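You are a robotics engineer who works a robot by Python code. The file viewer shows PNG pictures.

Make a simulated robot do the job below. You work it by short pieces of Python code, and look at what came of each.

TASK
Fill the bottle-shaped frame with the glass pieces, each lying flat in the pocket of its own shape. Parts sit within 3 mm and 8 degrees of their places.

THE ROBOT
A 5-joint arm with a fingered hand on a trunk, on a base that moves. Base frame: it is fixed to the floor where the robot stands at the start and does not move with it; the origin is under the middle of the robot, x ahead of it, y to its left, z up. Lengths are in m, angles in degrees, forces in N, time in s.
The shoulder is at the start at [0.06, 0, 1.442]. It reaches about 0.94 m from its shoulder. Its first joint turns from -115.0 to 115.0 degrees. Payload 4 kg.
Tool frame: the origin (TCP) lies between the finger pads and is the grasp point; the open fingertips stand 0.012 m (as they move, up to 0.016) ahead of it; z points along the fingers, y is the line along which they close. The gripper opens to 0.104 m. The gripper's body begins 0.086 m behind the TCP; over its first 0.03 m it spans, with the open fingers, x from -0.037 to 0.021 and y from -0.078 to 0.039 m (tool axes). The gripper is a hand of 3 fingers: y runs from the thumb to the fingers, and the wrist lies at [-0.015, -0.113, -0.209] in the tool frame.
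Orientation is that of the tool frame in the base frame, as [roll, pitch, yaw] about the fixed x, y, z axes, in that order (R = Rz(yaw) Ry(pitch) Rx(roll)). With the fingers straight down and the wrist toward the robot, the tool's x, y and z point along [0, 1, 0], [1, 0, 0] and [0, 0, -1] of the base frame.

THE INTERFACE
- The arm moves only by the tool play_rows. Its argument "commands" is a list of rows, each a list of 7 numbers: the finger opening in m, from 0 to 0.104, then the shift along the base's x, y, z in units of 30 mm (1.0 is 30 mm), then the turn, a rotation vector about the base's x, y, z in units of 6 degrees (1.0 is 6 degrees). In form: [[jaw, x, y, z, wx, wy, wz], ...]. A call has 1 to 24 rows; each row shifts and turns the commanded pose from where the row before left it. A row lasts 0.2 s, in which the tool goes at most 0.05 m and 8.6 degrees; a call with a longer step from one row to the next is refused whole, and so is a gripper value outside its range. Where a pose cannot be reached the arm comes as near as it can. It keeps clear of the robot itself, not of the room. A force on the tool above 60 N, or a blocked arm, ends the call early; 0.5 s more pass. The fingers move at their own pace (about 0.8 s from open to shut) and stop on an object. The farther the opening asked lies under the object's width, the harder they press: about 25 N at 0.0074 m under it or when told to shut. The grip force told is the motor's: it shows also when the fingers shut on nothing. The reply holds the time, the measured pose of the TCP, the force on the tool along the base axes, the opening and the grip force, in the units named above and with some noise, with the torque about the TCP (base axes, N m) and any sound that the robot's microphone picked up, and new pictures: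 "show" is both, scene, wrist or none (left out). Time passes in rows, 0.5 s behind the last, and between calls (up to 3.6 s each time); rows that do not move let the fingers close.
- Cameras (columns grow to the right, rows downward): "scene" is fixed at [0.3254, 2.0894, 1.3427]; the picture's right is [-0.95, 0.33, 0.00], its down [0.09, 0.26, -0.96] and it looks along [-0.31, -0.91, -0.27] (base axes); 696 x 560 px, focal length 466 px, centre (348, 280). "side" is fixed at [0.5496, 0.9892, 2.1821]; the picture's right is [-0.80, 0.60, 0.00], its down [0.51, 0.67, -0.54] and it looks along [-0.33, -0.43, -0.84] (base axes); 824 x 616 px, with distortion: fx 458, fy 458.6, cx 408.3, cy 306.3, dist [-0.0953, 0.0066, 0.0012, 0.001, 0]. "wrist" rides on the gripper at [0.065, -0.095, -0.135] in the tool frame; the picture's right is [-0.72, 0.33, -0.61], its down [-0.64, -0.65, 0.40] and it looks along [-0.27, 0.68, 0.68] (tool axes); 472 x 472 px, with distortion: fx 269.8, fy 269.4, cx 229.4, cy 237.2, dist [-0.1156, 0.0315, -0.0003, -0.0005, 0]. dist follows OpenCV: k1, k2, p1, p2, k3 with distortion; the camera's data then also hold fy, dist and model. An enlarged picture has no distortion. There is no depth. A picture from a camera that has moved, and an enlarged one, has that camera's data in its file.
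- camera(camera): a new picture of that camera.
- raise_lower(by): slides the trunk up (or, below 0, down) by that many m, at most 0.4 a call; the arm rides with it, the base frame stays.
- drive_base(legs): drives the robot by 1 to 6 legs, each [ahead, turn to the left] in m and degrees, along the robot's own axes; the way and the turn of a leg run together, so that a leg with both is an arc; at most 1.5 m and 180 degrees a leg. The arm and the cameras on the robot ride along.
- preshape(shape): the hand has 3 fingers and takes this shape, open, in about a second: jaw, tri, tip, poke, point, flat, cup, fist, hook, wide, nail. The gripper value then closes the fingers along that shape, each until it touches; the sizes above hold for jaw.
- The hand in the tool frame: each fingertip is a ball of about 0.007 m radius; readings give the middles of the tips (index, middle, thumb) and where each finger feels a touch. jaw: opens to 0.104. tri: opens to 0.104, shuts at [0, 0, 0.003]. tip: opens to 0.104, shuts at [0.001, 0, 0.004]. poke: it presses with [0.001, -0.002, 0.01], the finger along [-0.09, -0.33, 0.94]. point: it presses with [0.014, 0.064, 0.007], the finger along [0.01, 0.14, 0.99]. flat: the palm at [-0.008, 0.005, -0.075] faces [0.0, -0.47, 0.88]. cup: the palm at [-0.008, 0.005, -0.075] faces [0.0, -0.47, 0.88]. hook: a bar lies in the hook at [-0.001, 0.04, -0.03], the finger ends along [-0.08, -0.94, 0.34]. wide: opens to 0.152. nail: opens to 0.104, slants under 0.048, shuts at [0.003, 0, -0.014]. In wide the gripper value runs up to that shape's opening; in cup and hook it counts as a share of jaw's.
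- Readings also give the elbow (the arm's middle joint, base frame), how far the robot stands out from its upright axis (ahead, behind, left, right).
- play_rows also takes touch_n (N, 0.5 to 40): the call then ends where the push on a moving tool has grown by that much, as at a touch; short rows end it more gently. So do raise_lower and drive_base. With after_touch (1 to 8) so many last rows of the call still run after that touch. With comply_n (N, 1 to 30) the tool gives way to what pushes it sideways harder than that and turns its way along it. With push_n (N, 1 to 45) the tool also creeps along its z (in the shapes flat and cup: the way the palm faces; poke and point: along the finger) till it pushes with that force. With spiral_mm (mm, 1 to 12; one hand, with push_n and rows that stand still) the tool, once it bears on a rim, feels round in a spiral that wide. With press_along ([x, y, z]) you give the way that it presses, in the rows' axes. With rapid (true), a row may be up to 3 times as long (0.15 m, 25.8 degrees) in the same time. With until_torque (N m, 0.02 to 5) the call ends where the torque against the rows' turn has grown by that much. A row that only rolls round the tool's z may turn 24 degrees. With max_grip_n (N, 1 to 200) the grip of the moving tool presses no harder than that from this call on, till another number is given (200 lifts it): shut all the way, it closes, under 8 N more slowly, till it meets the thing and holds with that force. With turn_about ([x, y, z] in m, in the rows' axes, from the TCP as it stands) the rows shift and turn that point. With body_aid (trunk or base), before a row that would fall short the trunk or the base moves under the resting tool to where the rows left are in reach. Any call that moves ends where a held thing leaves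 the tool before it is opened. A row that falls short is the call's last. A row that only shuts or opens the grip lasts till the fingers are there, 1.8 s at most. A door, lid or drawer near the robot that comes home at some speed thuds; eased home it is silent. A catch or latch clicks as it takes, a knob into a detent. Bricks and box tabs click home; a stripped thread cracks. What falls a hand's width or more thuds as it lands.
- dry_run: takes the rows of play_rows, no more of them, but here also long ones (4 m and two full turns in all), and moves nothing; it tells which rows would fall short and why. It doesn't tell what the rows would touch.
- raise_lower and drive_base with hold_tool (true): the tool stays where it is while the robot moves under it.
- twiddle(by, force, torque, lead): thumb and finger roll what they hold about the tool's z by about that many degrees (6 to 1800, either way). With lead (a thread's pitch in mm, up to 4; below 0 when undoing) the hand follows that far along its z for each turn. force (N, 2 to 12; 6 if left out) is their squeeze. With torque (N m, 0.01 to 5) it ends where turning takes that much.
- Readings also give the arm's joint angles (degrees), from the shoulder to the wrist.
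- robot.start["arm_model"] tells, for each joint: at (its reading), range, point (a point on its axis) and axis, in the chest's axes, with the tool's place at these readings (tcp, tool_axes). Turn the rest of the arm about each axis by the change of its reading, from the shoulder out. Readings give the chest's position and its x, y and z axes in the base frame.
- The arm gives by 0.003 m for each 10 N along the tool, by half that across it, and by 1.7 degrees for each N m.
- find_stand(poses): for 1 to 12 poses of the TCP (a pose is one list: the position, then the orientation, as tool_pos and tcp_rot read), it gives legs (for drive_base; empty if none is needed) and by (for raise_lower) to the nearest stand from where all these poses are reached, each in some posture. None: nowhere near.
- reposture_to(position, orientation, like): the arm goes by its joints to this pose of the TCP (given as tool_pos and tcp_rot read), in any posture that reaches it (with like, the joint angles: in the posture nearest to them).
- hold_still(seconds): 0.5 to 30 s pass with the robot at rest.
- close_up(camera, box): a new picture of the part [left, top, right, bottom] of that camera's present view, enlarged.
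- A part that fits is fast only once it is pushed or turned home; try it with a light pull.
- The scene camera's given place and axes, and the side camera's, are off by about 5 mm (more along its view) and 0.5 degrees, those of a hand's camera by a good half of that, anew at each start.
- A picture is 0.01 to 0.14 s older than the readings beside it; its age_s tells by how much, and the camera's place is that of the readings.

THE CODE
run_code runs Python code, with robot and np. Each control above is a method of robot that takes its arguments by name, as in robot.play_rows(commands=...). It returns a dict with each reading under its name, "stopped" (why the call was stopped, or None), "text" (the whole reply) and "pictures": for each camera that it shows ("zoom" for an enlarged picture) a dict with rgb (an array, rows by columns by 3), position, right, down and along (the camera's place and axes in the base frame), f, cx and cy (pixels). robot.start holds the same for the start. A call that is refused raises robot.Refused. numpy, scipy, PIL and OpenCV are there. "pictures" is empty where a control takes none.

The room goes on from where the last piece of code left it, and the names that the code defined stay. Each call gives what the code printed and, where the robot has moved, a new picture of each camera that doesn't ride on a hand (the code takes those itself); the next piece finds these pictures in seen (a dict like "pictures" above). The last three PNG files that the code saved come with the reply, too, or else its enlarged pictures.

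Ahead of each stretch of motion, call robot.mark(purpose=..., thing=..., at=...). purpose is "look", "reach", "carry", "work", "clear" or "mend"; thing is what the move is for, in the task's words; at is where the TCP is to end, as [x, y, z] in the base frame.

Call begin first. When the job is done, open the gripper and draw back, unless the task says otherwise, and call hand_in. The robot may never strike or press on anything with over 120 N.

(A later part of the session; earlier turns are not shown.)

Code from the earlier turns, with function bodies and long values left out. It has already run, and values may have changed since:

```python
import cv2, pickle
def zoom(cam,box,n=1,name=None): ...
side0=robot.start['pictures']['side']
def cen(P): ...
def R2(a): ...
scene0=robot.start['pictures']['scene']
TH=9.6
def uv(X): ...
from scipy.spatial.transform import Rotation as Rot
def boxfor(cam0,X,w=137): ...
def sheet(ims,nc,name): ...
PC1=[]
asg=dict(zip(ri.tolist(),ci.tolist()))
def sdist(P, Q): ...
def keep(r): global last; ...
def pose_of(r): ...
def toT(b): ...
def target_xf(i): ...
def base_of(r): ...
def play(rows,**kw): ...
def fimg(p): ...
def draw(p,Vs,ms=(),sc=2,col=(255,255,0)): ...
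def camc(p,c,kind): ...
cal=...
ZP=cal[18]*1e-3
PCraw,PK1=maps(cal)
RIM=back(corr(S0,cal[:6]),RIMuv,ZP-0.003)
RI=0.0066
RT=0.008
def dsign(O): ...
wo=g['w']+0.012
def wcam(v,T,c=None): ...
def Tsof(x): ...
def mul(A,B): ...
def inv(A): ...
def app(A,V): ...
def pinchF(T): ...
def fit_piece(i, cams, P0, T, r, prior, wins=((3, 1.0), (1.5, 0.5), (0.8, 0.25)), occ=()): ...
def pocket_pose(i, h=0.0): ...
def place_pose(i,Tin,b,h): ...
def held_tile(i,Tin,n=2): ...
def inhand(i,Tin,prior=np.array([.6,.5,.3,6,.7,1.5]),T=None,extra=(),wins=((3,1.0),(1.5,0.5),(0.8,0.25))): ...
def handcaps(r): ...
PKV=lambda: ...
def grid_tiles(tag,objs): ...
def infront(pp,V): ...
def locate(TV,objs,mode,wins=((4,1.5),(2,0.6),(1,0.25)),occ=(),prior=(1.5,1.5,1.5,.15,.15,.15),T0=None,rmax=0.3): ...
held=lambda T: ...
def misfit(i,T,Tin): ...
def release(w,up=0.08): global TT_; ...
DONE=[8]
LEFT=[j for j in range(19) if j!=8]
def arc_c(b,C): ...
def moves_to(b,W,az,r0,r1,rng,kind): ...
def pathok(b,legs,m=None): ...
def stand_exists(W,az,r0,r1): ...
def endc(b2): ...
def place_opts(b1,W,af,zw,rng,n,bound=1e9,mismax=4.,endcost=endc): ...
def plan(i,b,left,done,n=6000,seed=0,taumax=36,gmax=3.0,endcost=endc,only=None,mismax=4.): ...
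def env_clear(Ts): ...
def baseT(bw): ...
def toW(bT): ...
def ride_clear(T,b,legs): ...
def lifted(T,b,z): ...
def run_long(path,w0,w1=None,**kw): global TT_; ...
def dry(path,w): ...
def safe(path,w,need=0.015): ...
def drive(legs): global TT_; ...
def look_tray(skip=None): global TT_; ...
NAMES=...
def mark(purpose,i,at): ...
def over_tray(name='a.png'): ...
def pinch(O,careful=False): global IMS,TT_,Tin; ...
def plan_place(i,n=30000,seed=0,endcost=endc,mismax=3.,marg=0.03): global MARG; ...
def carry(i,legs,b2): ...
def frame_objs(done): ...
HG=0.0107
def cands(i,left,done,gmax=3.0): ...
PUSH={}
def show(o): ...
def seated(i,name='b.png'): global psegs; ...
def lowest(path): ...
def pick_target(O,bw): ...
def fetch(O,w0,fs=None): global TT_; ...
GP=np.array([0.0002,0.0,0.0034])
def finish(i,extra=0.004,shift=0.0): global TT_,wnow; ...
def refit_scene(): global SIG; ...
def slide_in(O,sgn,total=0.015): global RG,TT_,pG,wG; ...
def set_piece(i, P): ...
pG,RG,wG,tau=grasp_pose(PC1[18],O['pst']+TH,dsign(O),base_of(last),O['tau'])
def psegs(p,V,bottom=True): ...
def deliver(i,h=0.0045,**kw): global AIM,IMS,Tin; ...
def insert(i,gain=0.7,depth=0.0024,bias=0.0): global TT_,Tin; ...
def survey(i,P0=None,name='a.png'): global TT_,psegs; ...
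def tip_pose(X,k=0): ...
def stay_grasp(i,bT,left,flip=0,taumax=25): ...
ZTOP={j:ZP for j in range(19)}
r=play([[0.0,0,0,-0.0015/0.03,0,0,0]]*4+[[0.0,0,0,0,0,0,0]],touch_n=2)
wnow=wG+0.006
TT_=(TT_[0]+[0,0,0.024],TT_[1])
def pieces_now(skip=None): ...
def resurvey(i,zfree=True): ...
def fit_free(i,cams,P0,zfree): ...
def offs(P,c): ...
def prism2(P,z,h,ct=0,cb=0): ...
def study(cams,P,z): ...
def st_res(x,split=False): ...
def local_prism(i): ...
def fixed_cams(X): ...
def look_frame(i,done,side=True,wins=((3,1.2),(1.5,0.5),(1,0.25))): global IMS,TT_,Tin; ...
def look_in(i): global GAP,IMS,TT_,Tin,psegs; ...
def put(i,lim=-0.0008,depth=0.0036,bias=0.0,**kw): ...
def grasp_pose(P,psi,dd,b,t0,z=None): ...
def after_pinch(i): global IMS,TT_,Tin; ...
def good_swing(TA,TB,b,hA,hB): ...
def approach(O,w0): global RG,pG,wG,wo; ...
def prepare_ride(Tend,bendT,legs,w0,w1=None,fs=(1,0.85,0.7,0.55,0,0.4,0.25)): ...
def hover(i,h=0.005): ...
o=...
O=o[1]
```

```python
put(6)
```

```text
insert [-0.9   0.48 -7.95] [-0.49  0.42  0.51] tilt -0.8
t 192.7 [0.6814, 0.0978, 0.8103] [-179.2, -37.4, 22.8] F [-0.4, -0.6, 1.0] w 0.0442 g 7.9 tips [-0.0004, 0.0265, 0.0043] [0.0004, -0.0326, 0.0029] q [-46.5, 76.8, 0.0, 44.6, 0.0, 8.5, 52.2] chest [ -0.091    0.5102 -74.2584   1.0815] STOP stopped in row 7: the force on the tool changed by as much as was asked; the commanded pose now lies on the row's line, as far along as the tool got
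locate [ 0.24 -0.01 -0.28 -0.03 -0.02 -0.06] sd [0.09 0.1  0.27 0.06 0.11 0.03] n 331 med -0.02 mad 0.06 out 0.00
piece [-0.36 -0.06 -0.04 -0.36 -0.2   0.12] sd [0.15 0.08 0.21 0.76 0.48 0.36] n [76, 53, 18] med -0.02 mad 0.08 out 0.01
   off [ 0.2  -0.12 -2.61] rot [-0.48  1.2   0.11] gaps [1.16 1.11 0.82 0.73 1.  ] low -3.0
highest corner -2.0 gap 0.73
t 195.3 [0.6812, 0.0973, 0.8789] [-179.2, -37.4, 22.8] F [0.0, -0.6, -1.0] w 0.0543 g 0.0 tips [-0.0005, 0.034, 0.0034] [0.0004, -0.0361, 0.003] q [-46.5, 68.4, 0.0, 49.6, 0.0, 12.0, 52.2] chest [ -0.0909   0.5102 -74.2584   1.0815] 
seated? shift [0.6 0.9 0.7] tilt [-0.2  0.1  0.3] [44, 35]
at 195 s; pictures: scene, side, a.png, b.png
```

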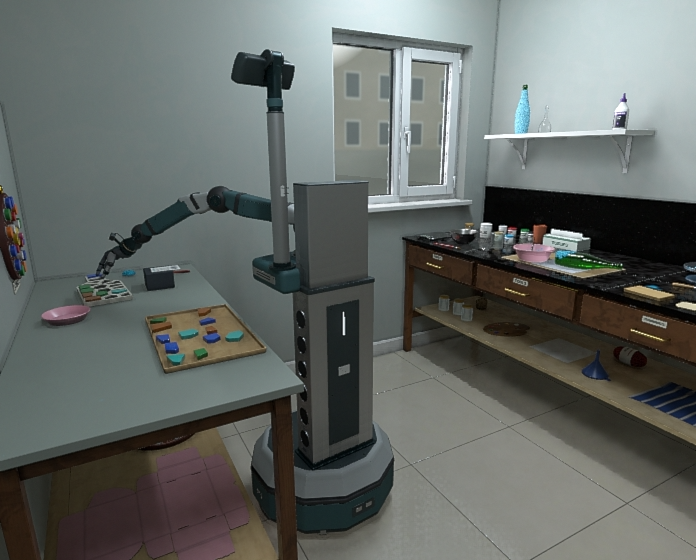

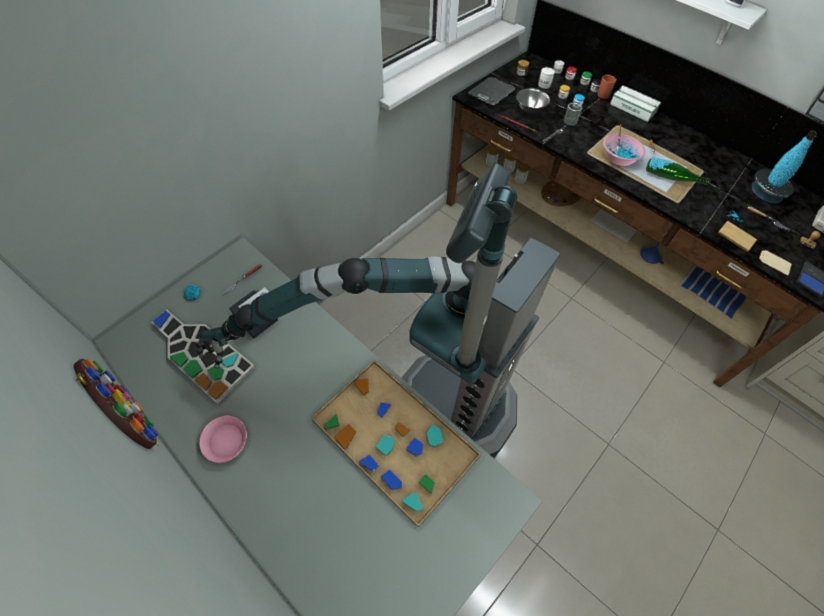

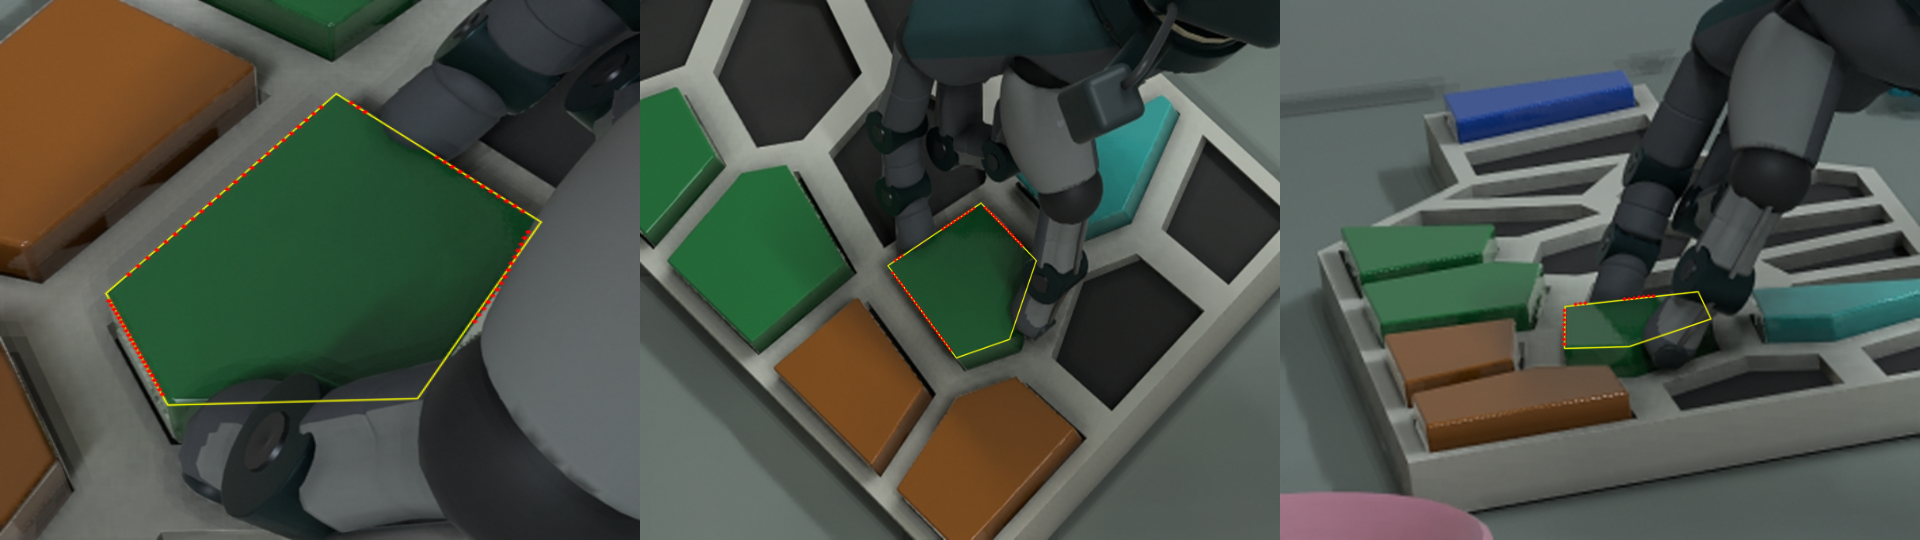

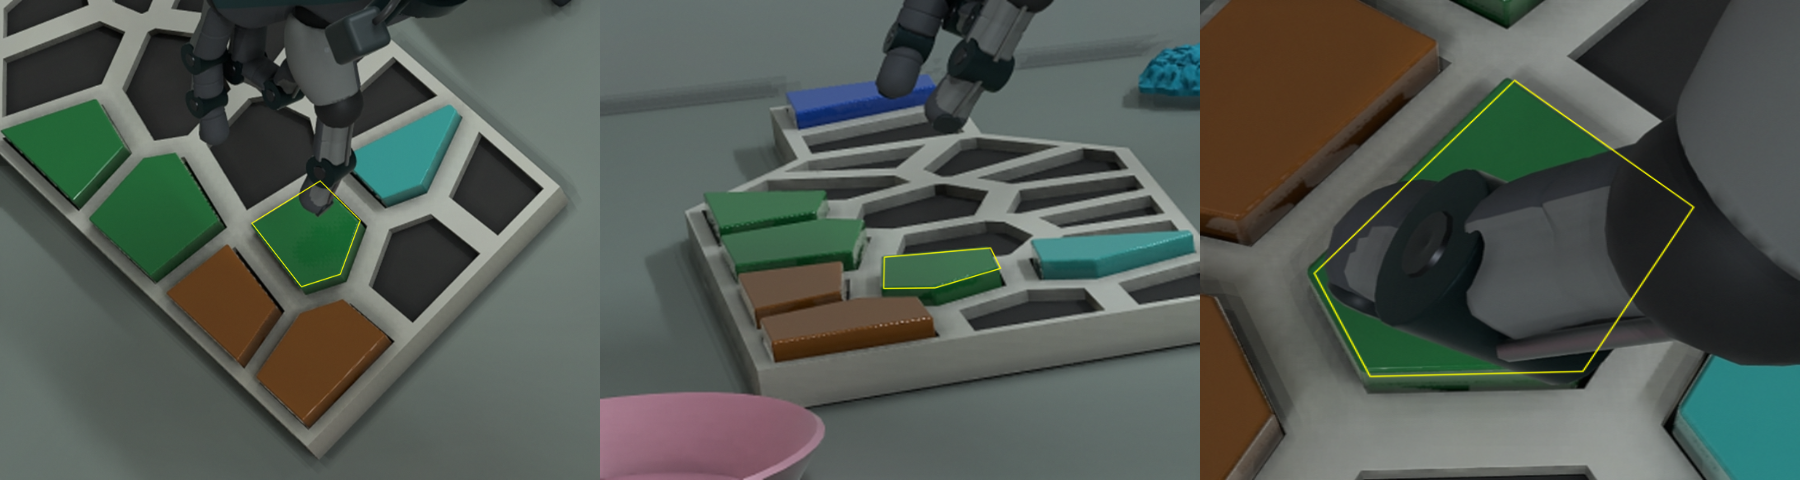

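```python
from PIL import Image, ImageDraw
def themap(name='m.png',gr=()):
    S=2600;im=Image.new('RGB',(1800,1250),'white');d=ImageDraw.Draw(im)
    def px(P,which):
        q=np.array([uv(p) for p in np.atleast_2d(P)])
        if which=='f': return [(float(450-(x[1]-cF[1])*S),float(620-(x[0]-cF[0])*S)) for x in q] if False else [(float(400+(x[0]-cF[0])*S),float(620-(x[1]-cF[1])*S)) for x in q]
        return [(float(1300+(x[0]-cT[0])*S),float(620-(x[1]-cT[1])*S)) for x in q]
    cF=np.mean([uv(cen(PK1[k])) for k in range(19)],0);cT=uv(np.mean(RIM,0))
    d.polygon(px(RIM,'t'),outline='brown')
    for j in range(19):
        d.polygon(px(PK1[asg[j]],'f'),outline='black',fill='lightgreen' if j in DONE else None);d.text(px(cen(PK1[asg[j]]),'f')[0],str(j),fill='red',font_size=26)
        if j in LEFT: d.polygon(px(PC1[j],'t'),outline='black');d.text(px(cen(PC1[j]),'t')[0],'%d (%d)'%(j,round(target_xf(j)[0])),fill='red',font_size=22)
    for (i,g) in gr:
        th,ca,cb=target_xf(i);B=np.array([g['B1'],g['B2']]);Bf=(B-ca)@R2(th).T+cb
        for P,w in((B,'t'),(Bf,'f')):
            q=px(P,w);d.line(q,fill='blue')
            for x in q: d.ellipse([x[0]-0.007*S,x[1]-0.007*S,x[0]+0.007*S,x[1]+0.007*S],outline='blue')
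    d.text((10,10),'right = +u (away from robot), up = +v; frame centre %s, tray centre %s'%(cF.round(3),cT.round(3)),fill='black',font_size=22)
    im.save(name)
themap()
print(NAMES); print(PUSH)
```

```text
{0: 'big teal triangle', 1: 'long blue pentagon', 2: 'blue piece by the far rim', 3: 'big orange trapezoid', 4: 'small green piece', 5: 'orange pentagon', 6: 'green pentagon', 7: 'teal hexagon', 8: 'long blue piece', 9: 'green trapezoid', 10: 'blue pentagon', 11: 'small orange piece', 12: 'small blue piece', 13: 'orange wedge', 14: 'small teal triangle', 15: 'orange trapezoid', 16: 'big teal hexagon', 17: 'big green trapezoid', 18: 'big green pentagon'}
{18: True, 5: True}
at 195 s; pictures: m.png
```

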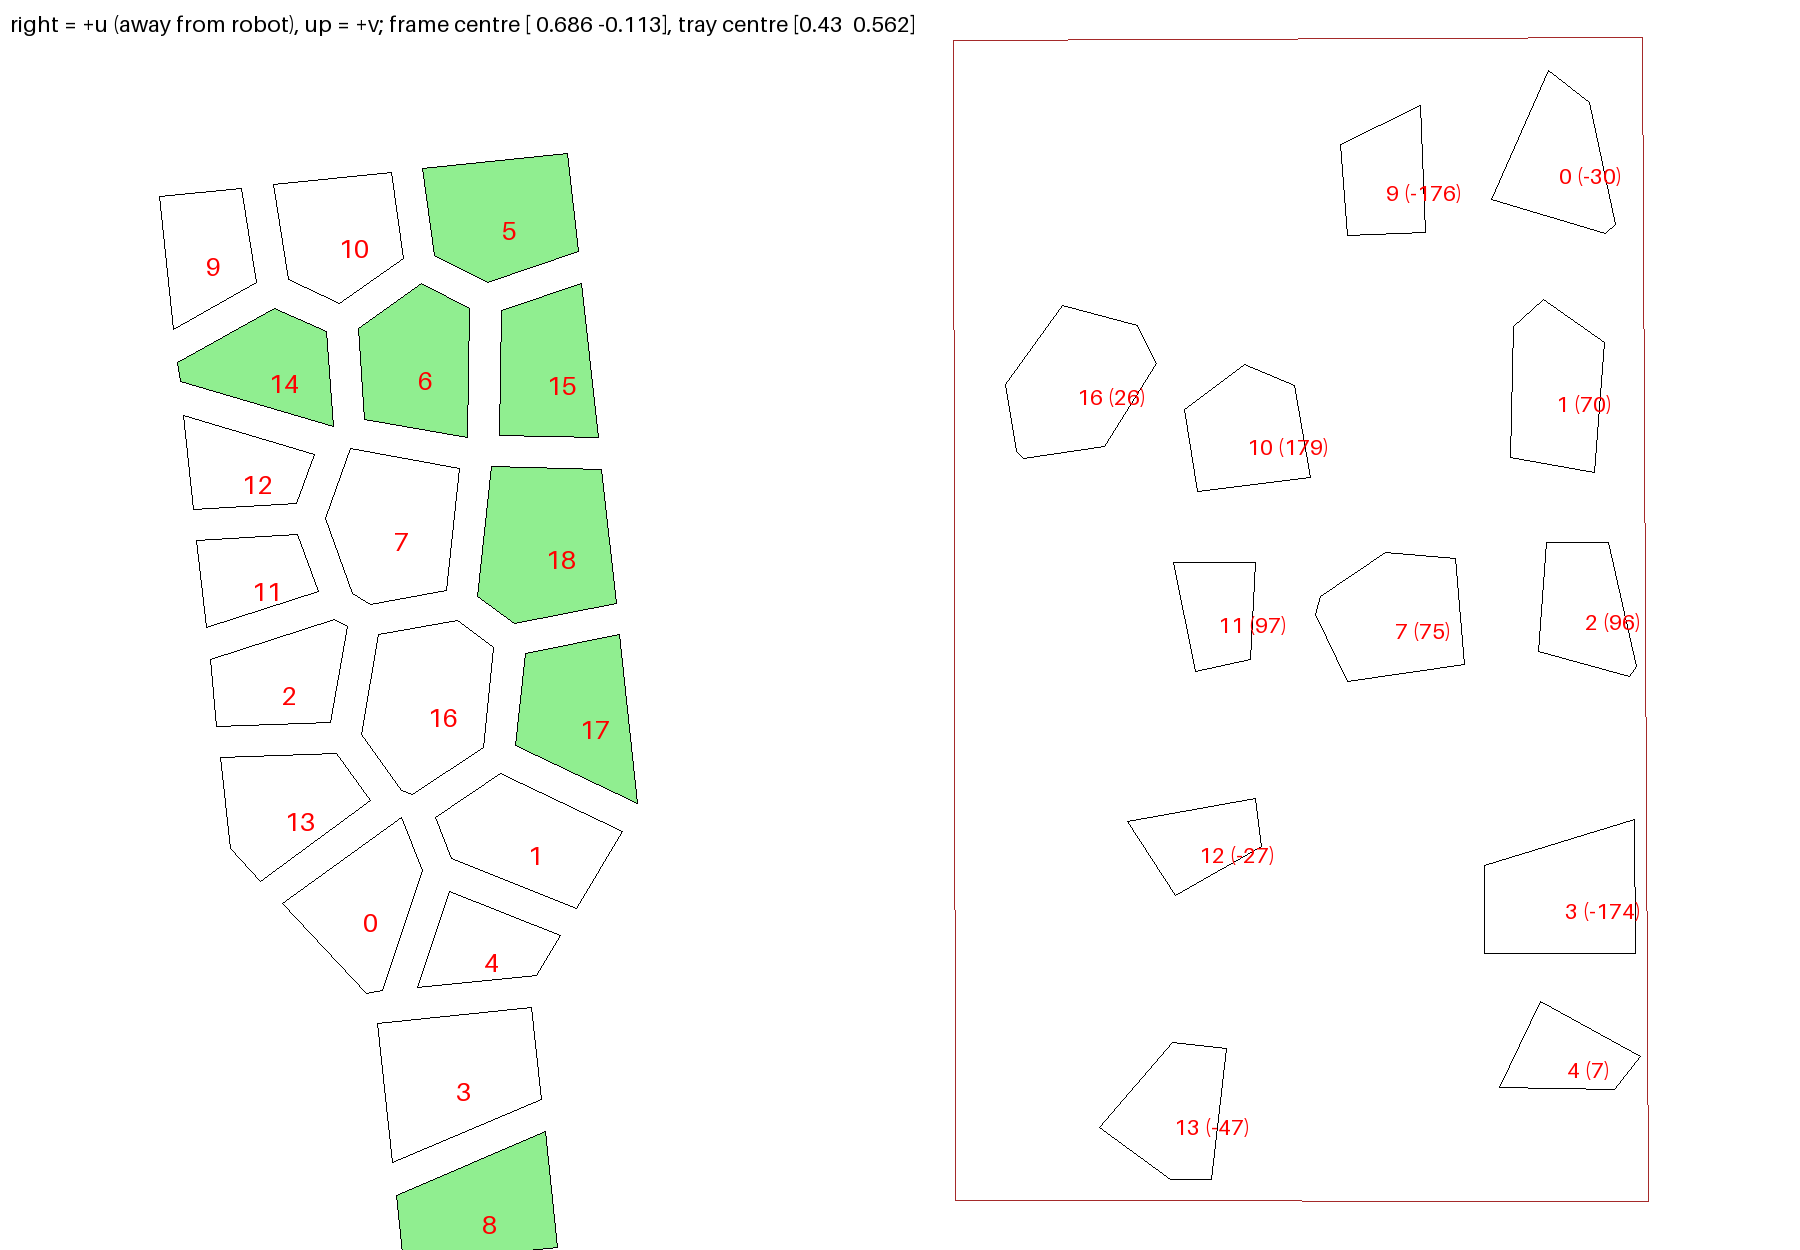

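```python
import time
bT=toT(base_of(last));print(bT)
OP={}
for i,push in((3,False),(3,True),(4,False),(4,True)):
    PUSH[i]=push;t0=time.time()
    o=plan(i,bT,LEFT,DONE,n=20000,seed=1,taumax=38,gmax=4.0);print('piece',i,'push',push,len(o),round(time.time()-t0))
    OP[i,push]=o
    for x in o[:2]: show(x)
    PUSH[i]=False
```

```text
[ -0.0045   0.5182 -83.8584]
piece 3 push False 0 2
piece 3 push True 5 7
p3 cost 14.4 g 0.1(a5 off1 vm9 cl45) tau -9 flip 1 psf 2 az -16/-10 rho 0.65/0.64 mis 0.0 [[-0.14, 2.63], [0.0, 28.41]] [ -0.02   0.66 -52.82] [[0.0, -35.79], [0.76, -4.8]] [ -0.04  -0.11 -93.41]
      room index/thumb [17.5 36.8]
p3 cost 16.4 g 0.1(a1 off2 vm10 cl44) tau -12 flip 1 psf 5 az -16/-10 rho 0.65/0.62 mis -0.3 [[-0.1, 29.4], [0.0, 48.4]] [-0.04  0.61 -6.05] [[-0.16, -61.54], [0.83, -24.43]] [ -0.01  -0.11 -92.02]
      room index/thumb [18.4 34.1]
piece 4 push False 0 2
piece 4 push True 10 9
p4 cost 8.4 g 0.9(a16 off2 vm7 cl21) tau 0 flip 0 psf -17 az -24/-17 rho 0.48/0.65 mis 0.0 [[-0.17, -1.42]] [ -0.02   0.69 -85.27] [[0.65, -8.33]] [ -0.01   0.03 -93.61]
      room index/thumb [50. 50.]
p4 cost 8.5 g 0.9(a16 off2 vm7 cl21) tau 10 flip 0 psf -17 az -12/-5 rho 0.42/0.65 mis 0.0 [[-0.03, -3.19]] [ -0.01   0.55 -87.05] [[0.68, -10.99]] [ -0.04  -0.14 -98.04]
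      room index/thumb [50. 50.]
at 195 s; pictures: none, as the robot has not moved
```

```python
print(HG,RI,RT)
L2_=[j for j in LEFT if j!=4]
G=cands(3,L2_,DONE+[4],5.0);print(len(G));
import collections
d=collections.defaultdict(list)
for c,g,Bf,nbd,cl in G: d[round(g['al']/5)*5].append((round(c,2),round(g['a']),(nbd*1e3).round(1).tolist(),round(cl*1e3,1)))
for k in sorted(d): print(k,min(d[k]))
o=plan(3,np.array([-0.01,0.03,-93]),L2_,DONE+[4],n=20000,seed=1,taumax=40,gmax=5.0)
for x in o[:3]: show(x)
G=cands(4,LEFT,DONE,8.0);print(len(G))
```

```text
0.0107 0.0066 0.008
168
95 (np.float64(4.19), 24, [0.1, -2.0], np.float64(23.7))
100 (np.float64(3.2), 17, [0.1, -2.0], np.float64(24.6))
105 (np.float64(2.84), 13, [0.1, -2.0], np.float64(23.1))
110 (np.float64(2.58), 9, [0.1, -2.0], np.float64(21.6))
115 (np.float64(3.16), 16, [0.1, -2.0], np.float64(18.5))
120 (np.float64(3.72), 24, [0.1, 1.9], np.float64(6.7))
95
at 195 s; pictures: none, as the robot has not moved
```

```python
ZRIM=ZP-0.0032
def slide_way(O,sgn):
    i=O['i'];e=pinchF((pG,RG))[:,0]*sgn;Rb=RI if sgn<0 else RT;Rh=0.0080 if sgn<0 else 0.0097
    G=pG+RG@GP;B0=G-e*(wo/2+Rb);hf=G[2]-ZRIM
    ts=np.arange(0,0.03,0.00025);s=np.array([-sdist(RIM,(B0+e*t)[None,:2])[0][0] for t in ts])
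    z=np.maximum(0,np.where(s<=0,0.0082,0.0082*np.sqrt(np.maximum(0,1-(s/Rh)**2)))-hf);total=ts[np.argmax(s>Rh+0.0003)]
    print('start s %.1f total %.1f free run %.1f'%(s[0]*1e3,total*1e3,(wo-wG)/2*1e3));return e,ts,z,total
def slide2(O,sgn):
    global TT_,pG,RG,wG
    i=O['i'];e,ts,z,total=slide_way(O,sgn);p0=pG.copy()
    P2=PC1[i]+e[:2]*total;pG,RG,wG,tau=grasp_pose(P2,O['pst']+TH,dsign(O),base_of(last),O['tau'],z=ZTOP[i])
    tt=np.linspace(0,total,int(np.ceil(total/0.0028))+1);zz=np.interp(tt,ts,z)
    way=[p0+[0,0,zz[0]+0.004]]+[p0+e*t+[0,0,h] for t,h in zip(tt[1:-1],zz[1:-1])]+[pG+[0,0,min(zz[-2]/2,0.0015)]-e*0.0003,pG]
    rv=np.degrees(Rot.from_matrix(RG@TT_[1].T).as_rotvec())/6/len(way);rows=[];p=TT_[0]
    for q in way: rows.append([wo,*map(float,(q-p)/0.03),*map(float,rv)]);p=q
    print((np.array(rows)[:,1:4]*30).round(1).tolist())
    r=play(rows,touch_n=5);TT_=(pG,RG) if not r['stopped'] else pose_of(r)
    # where the piece is now
    P0=(np.r_[cen(PC1[i])+e[:2]*max(0,total-(wo-wG)/2),ZTOP[i]],np.eye(3))
    try: TT_,_=look_tray(skip=i)
    except Exception as ex: print('no landmarks',ex)
    z_=held_tile(i,mul(inv(TT_),P0));fimg(z_);cams=[wcam(z_,TT_)]+fixed_cams(P0[0])
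    P,MS=fit_piece(i,cams,P0,TT_,last,np.array([4,3,.25,.4,.4,6]),wins=((5,2),(3,1),(1.5,.5),(.8,.25)))
    V=app(P,local_prism(i));n=len(V)//2
    sheet([cv2.resize(draw(pp,[V[:n]],[m],sc=1),(600,500)) for pp,m in zip(cams,MS)],3,'c.png')
    return P,e
PUSH[4]=True
o=plan(4,bT,LEFT,DONE,n=30000,seed=3,taumax=38,gmax=4.0)
for x in o[:3]: show(x)
o=sorted(o+OP[4,True],key=lambda x:x['cost']);O=o[0];show(O);themap(gr=[(4,O['g'])])
```

```text
p4 cost 8.6 g 0.9(a8 off5 vm7 cl16) tau 3 flip 0 psf -23 az -27/-19 rho 0.49/0.66 mis 0.0 [[-0.2, -4.35]] [ -0.02   0.71 -88.21] [[0.65, -3.2]] [ -0.02   0.07 -91.42]
      room index/thumb [50. 50.]
p4 cost 8.6 g 0.9(a16 off2 vm7 cl21) tau -3 flip 0 psf -17 az -29/-21 rho 0.51/0.66 mis 0.0 [[-0.23, -1.23]] [ -0.03   0.74 -85.09] [[0.65, -5.98]] [ -0.     0.09 -91.07]
      room index/thumb [50. 50.]
p4 cost 8.7 g 0.9(a8 off5 vm7 cl16) tau 2 flip 0 psf -23 az -29/-21 rho 0.50/0.66 mis 0.0 [[-0.22, -11.82]] [ -0.01   0.73 -95.68] [[0.65, 9.91]] [ -0.01   0.09 -85.77]
      room index/thumb [50. 50.]
p4 cost 8.4 g 0.9(a16 off2 vm7 cl21) tau 0 flip 0 psf -17 az -24/-17 rho 0.48/0.65 mis 0.0 [[-0.17, -1.42]] [ -0.02   0.69 -85.27] [[0.65, -8.33]] [ -0.01   0.03 -93.61]
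      room index/thumb [50. 50.]
at 195 s; pictures: m.png
```

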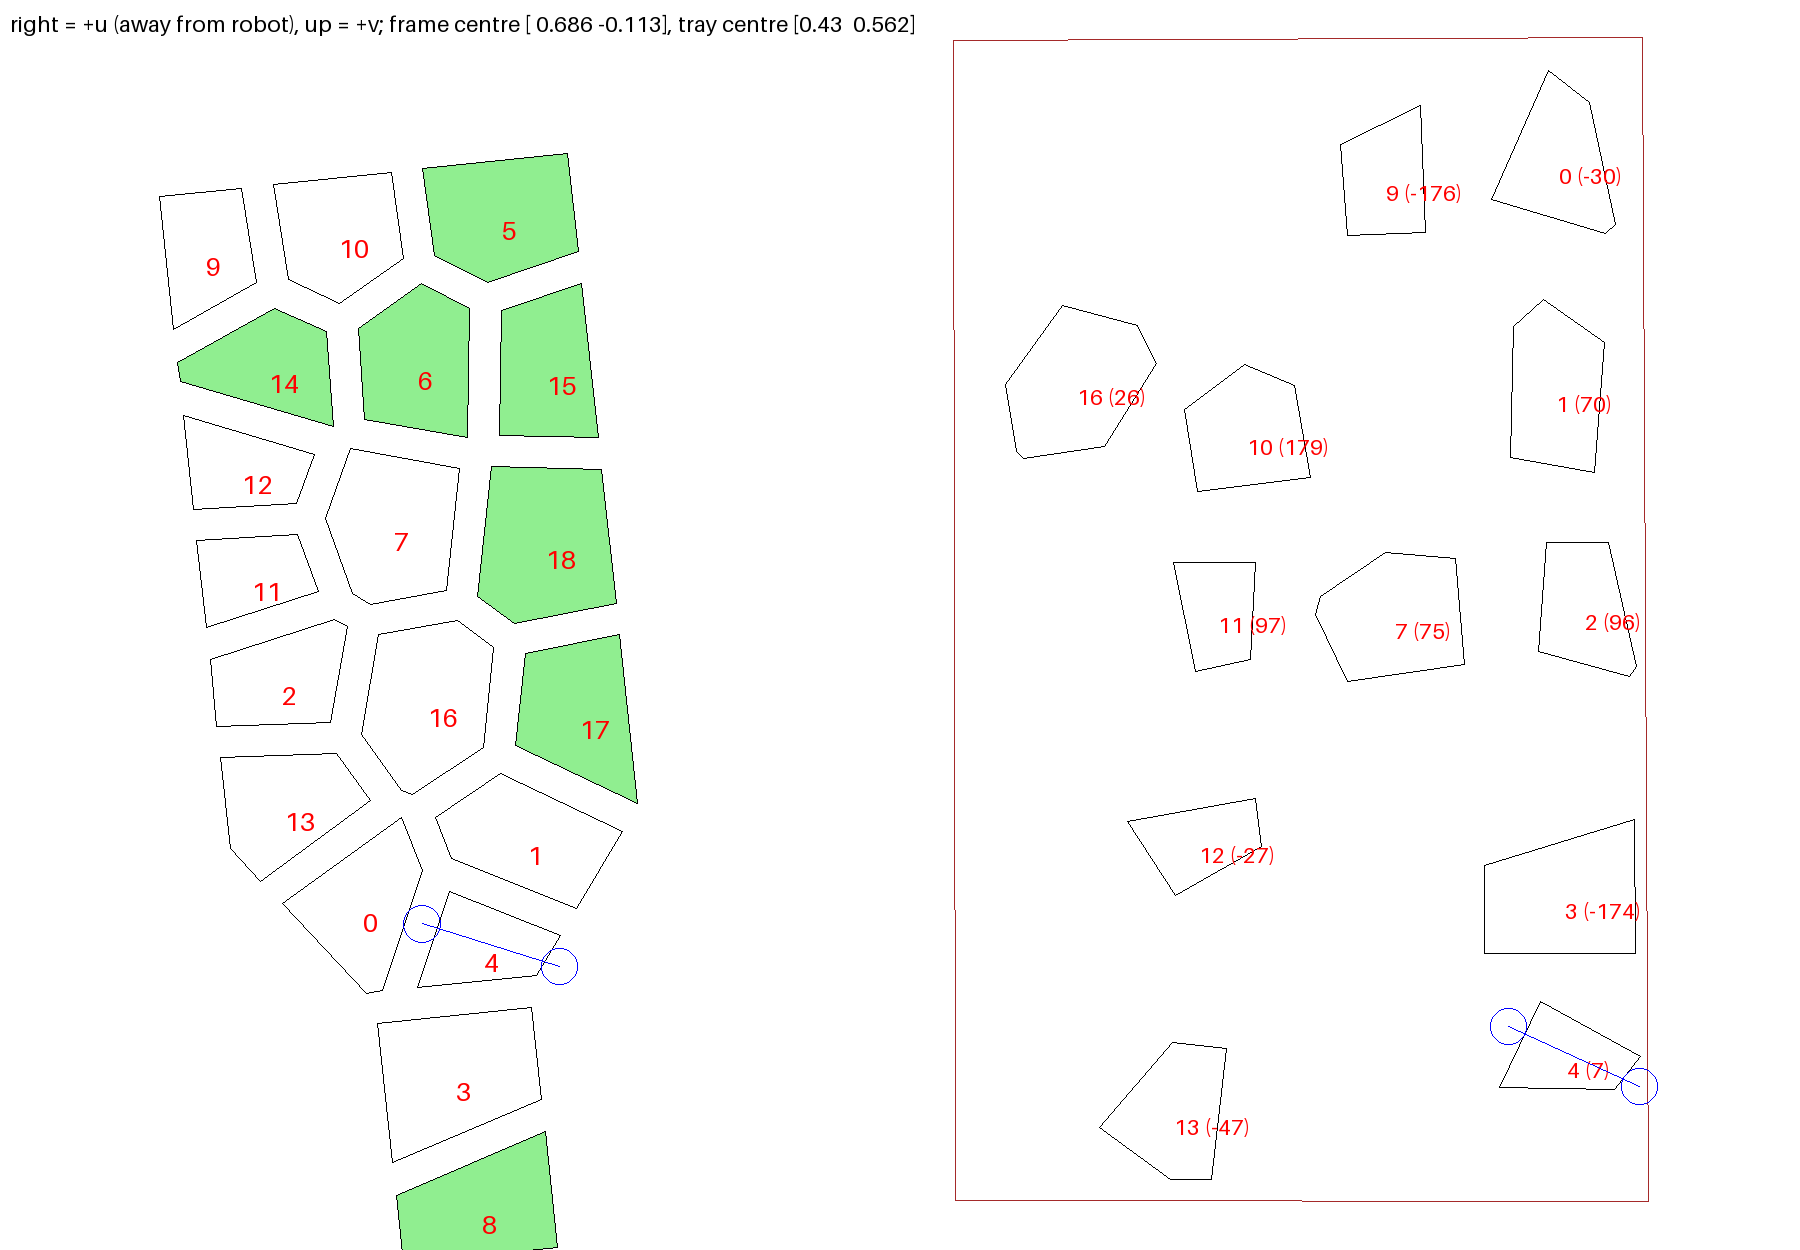

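```python
O['cl']=0.0055
fetch(O,wnow)
e,ts,z,total=slide_way(O,-1)
```

```text
ride as is, box 0.10 wall 0.22
t 197.0 [0.6231, 0.2389, 0.8805] [-179.3, -37.4, 21.0] F [-0.4, 0.4, 0.2] w 0.0543 g 0.1 tips [-0.0005, 0.034, 0.0034] [0.0004, -0.0361, 0.003] q [-46.5, 68.5, 0.0, 49.4, 0.0, 12.0, 52.2] chest [ -0.1356   0.6757 -76.0124   1.0814] 
   landed [ -0.021   0.689 -85.612] error [-0.  2.] -0.3 clear 0.050
grasp tau 0.0 w 41.4 open 49.4 [-61.  46. 103.  -5.   0.]
   q min [-61.  40.  50.  -4.   0.] max [-47.  68. 104.  12.  52.] box 0.145 wall 0.255 every row is in reach
t 199.7 [0.4634, 0.477, 0.8161] [-179.7, 0.2, 75.0] F [0.0, 0.6, -0.2] w 0.049 g 0.1 tips [0.0, 0.0304, 0.0041] [-0.0004, -0.0335, 0.0031] q [-61.1, 43.6, 0.0, 103.0, 0.0, -3.4, -0.1] chest [ -0.1362   0.6751 -75.9832   1.0825] 
   read-aim [ 1.24 -0.31  0.27] [-0.15  0.35 -0.  ]
locate [-0.84 -0.03  0.22 -0.03 -0.    0.05] sd [0.22 0.13 0.34 0.12 0.12 0.11] n 112 med 0.01 mad 0.05 out 0.00
   true-aim [-0.11 -0.18  0.4 ]
start s 0.1 total 9.2 free run 4.0
at 200 s; pictures: scene, side, a.png
```

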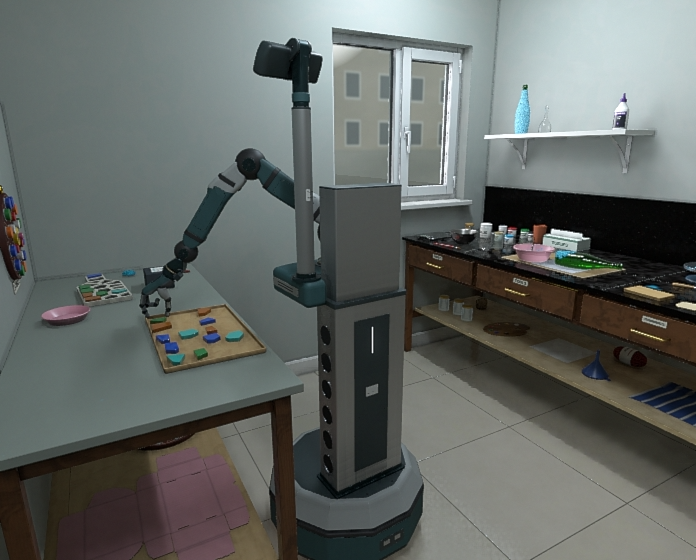

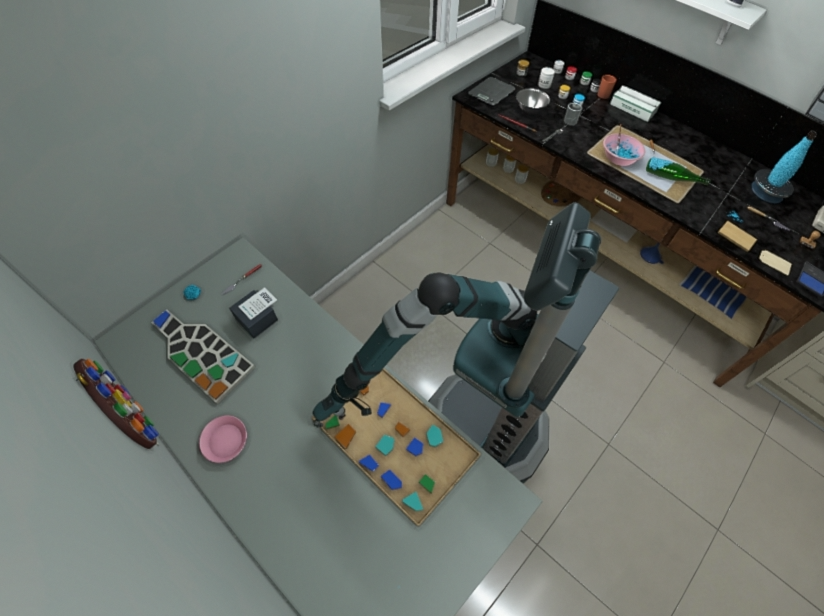

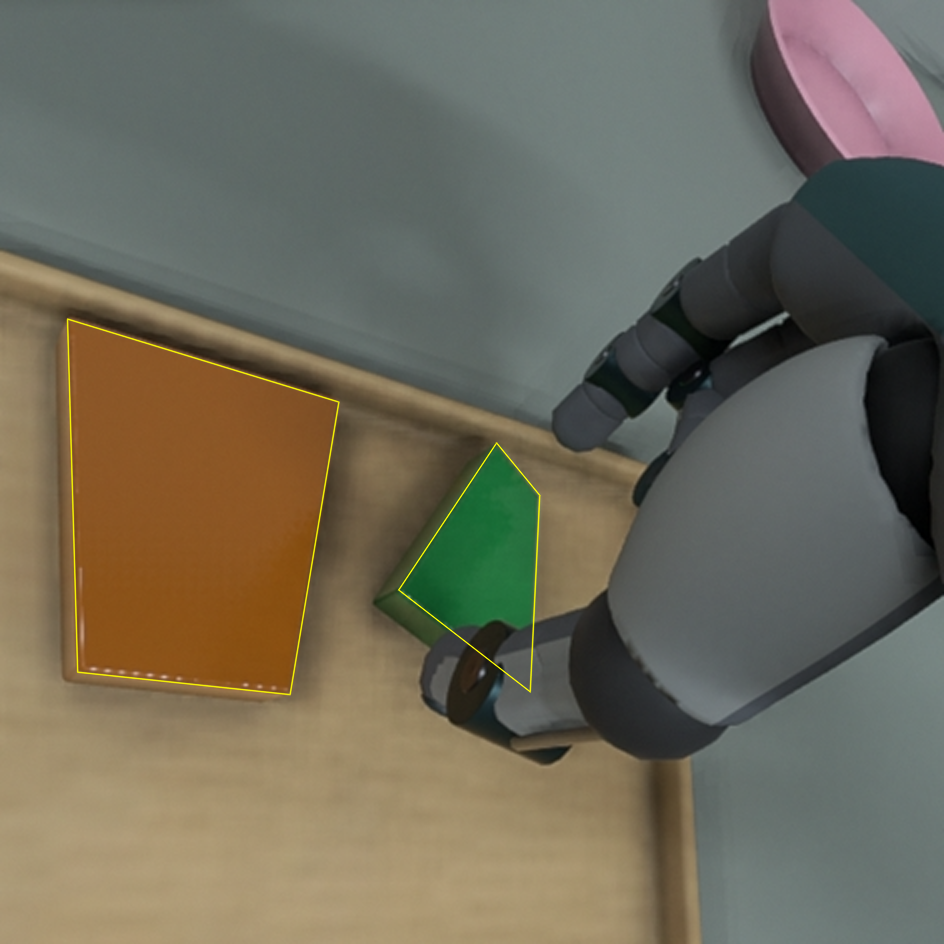

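```python
P,e=slide2(O,-1)
print('hand-aim',((TT_[0]-pG)*1e3).round(2),'piece-goal',((P[0][:2]-(cen(PC1[4])+e[:2]*total))*1e3).round(2),np.degrees(np.arctan2(P[1][1,0],P[1][0,0])))
```

```text
start s 0.1 total 9.2 free run 4.0
[[0.1, 0.2, -6.1], [-2.2, 0.6, -4.3], [-2.2, 0.6, -1.0], [-2.2, 0.6, -2.0], [-1.9, 0.5, -1.5], [-0.3, 0.1, -1.5]]
t 201.0 [0.4613, 0.4789, 0.8081] [179.8, 0.1, 75.1] F [0.2, -0.7, 0.6] w 0.05 g 0.0 tips [0.0006, 0.0317, 0.0041] [-0.0004, -0.0335, 0.0031] q [-61.1, 44.4, 0.0, 103.5, 0.0, -5.1, 0.0] chest [ -0.1362   0.6751 -75.9832   1.0824] STOP stopped in row 4: the force on the tool changed by as much as was asked; the commanded pose now lies on the row's line, as far along as the tool got
locate [-0.25 -0.39  0.07 -0.    0.    0.01] sd [0.34 0.13 0.51 0.12 0.12 0.11] n 70 med 0.01 mad 0.02 out 0.00
   true-aim [-0.97 -0.73 -0.43]
piece [ 4.65 -0.02 -0.11  0.04 -0.08  0.07] sd [0.13 0.11 0.14 0.35 0.34 0.43] n [64, 77, 49] med 0.01 mad 0.08 out 0.02
hand-aim [ 7.1  -1.53  7.83] piece-goal [ 8.36 -2.26] 0.07301042439813758
at 201 s; pictures: scene, side, c.png
```

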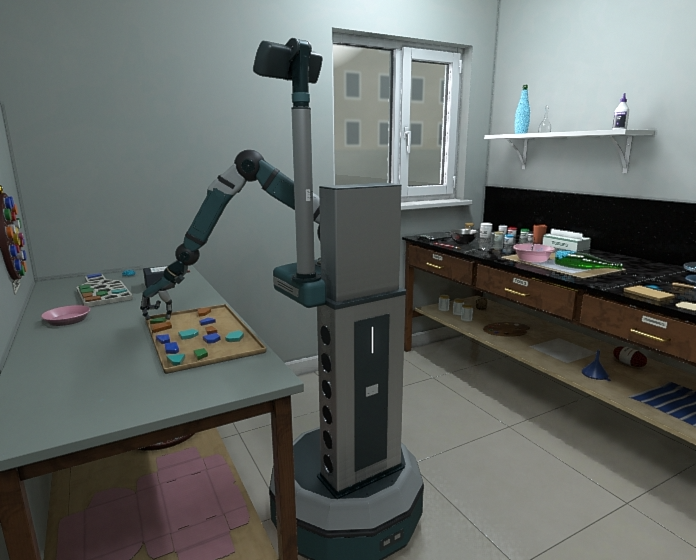

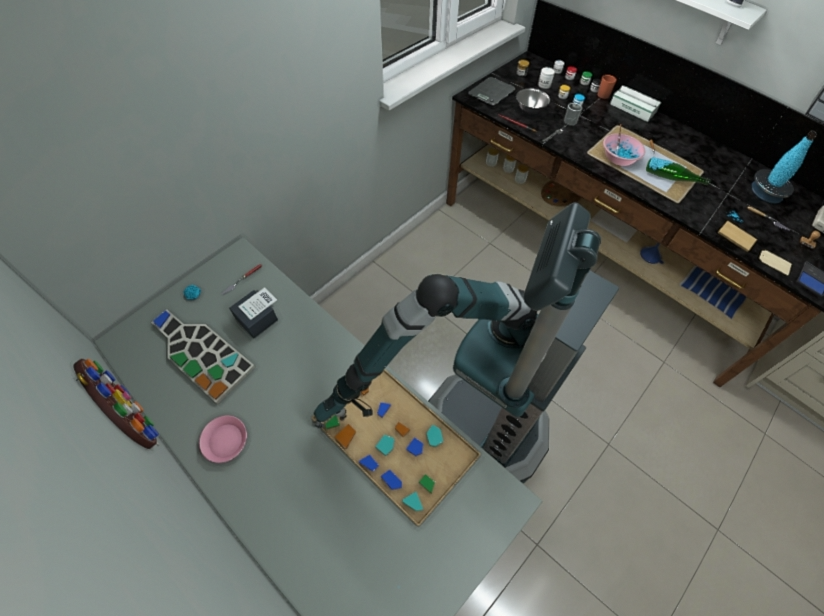

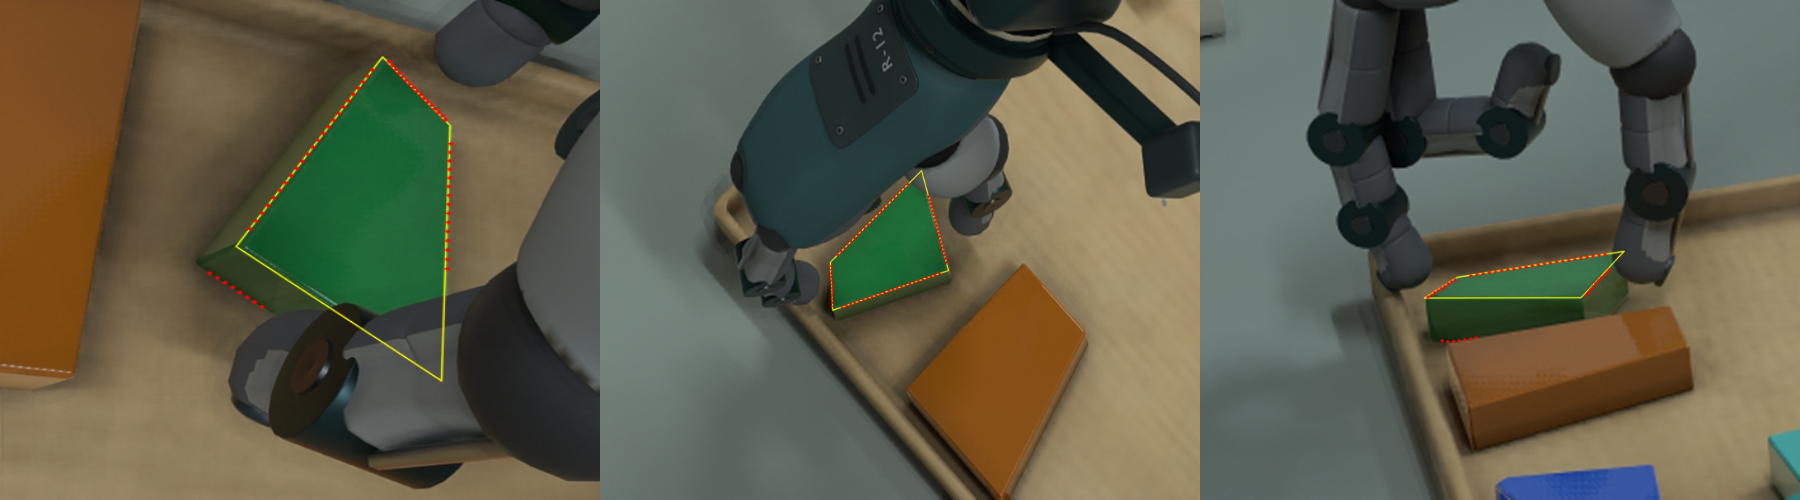

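```python
print(last['touch'],last['force'],last['fingertips'])
Bi=TT_[0]+TT_[1]@np.array(last['fingertips'][0]);print('index ball over piece top',(Bi[2]-ZP)*1e3,'s',-sdist(RIM,Bi[None,:2])[0]*1e3,'to piece',sdist(PC1[4],Bi[None,:2])[0]*1e3)
c1=camc(zoom('scene',boxfor(scene0,Bi,25)),cal,'scene');c2=camc(zoom('side',boxfor(side0,Bi,35)),cal,'side')
fimg(c1);fimg(c2)
ims=[]
for c_ in (c1,c2):
    ims.append(cv2.resize(draw(c_,[np.c_[RIM,np.full(4,ZRIM)]],sc=1),(800,660)))
sheet(ims,2,'a.png')
```

```text
[[0.002, 0.0349, 0.0129], None, None] [0.2, -0.7, 0.6] [[0.0006, 0.0317, 0.0041], [-0.0091, -0.0046, -0.0471], [-0.0004, -0.0335, 0.0031]]
index ball over piece top 5.932146049819731 s [1.2453] to piece [8.7548]
at 201 s; pictures: a.png
```

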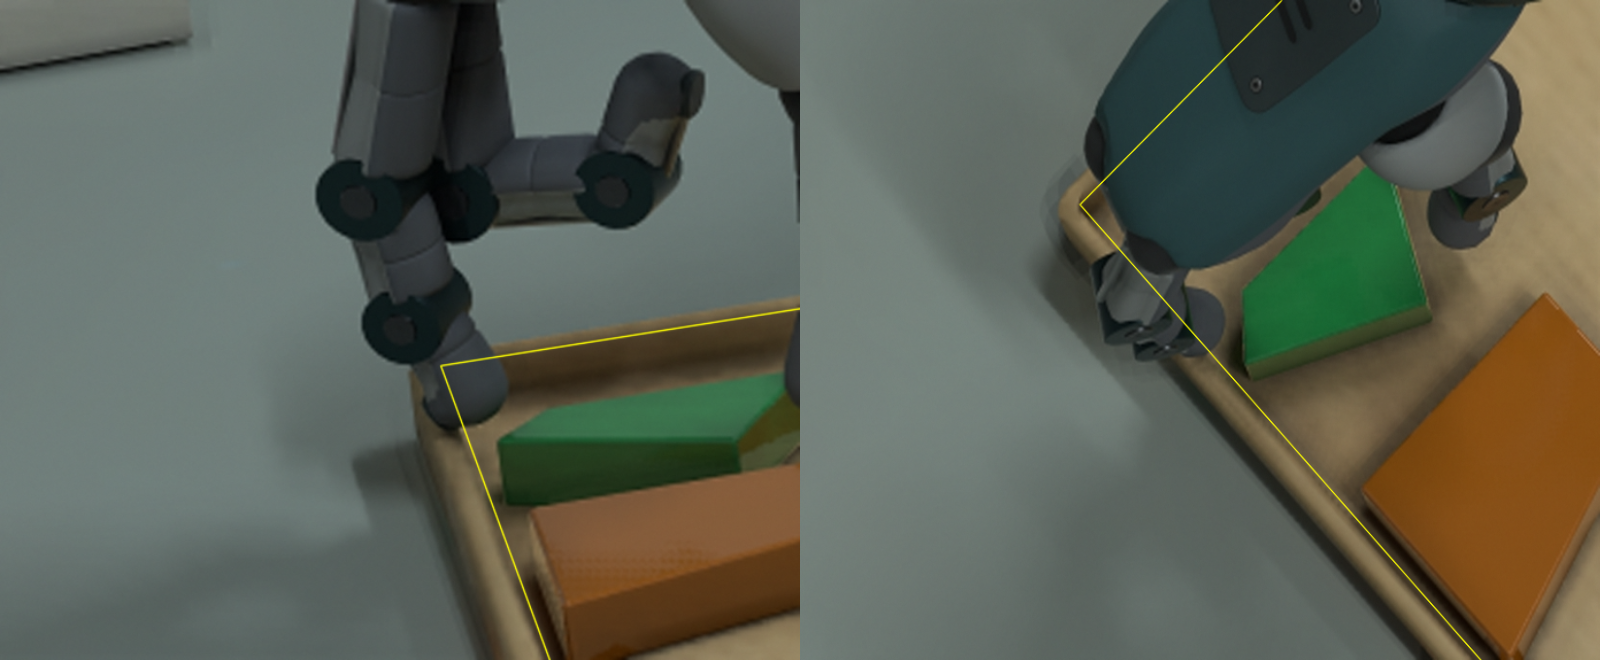

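```python
d=pG-TT_[0];way=[(0.36,0.0008),(0.60,-0.0012),(0.84,-0.0042),(1.0,d[2])];rows=[];p=np.zeros(3)
for f_,h in way:
    q=np.r_[d[:2]*f_,h];rows.append([wo,*map(float,(q-p)/0.03),0,0,0]);p=q
r=play(rows,touch_n=5);TT_=(pG,RG) if not r['stopped'] else pose_of(r);print(r['touch'])
def after_slide(i,P0):
    global TT_
    try: TT_,_=look_tray(skip=i)
    except Exception as ex: print('no landmarks',ex)
    z_=held_tile(i,mul(inv(TT_),P0));fimg(z_);cams=[wcam(z_,TT_)]+fixed_cams(P0[0])
    P,MS=fit_piece(i,cams,P0,TT_,last,np.array([4,3,.25,.4,.4,6]),wins=((5,2),(3,1),(1.5,.5),(.8,.25)))
    V=app(P,local_prism(i));n=len(V)//2
    sheet([cv2.resize(draw(pp,[V[:n]],[m],sc=1),(600,500)) for pp,m in zip(cams,MS)],3,'c.png')
    print('hand-aim',((TT_[0]-pG)*1e3).round(2),'moved',((P[0][:2]-cen(PC1[i]))*1e3).round(2),'turned %.1f'%np.degrees(np.arctan2(P[1][1,0],P[1][0,0])))
    return P
P=after_slide(4,(np.r_[cen(PC1[4])+e[:2]*0.005,ZTOP[4]],np.eye(3)))
```

```text
t 202.3 [0.4556, 0.4802, 0.7995] [180.0, -0.1, 75.2] F [0.7, -0.5, -0.2] w 0.0498 g 0.0 tips [0.0006, 0.0317, 0.0041] [-0.0004, -0.0335, 0.0031] q [-61.1, 44.9, 0.0, 104.7, 0.0, -6.6, 0.0] chest [ -0.1361   0.6751 -75.9888   1.0825] 
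Traceback (most recent call last):
  File "code92", line 4, in <module>
    r=play(rows,touch_n=5);TT_=(pG,RG) if not r['stopped'] else pose_of(r);print(r['touch'])
                                                                                 ~^^^^^^^^^
KeyError: 'touch'
at 202 s; pictures: scene, side
```

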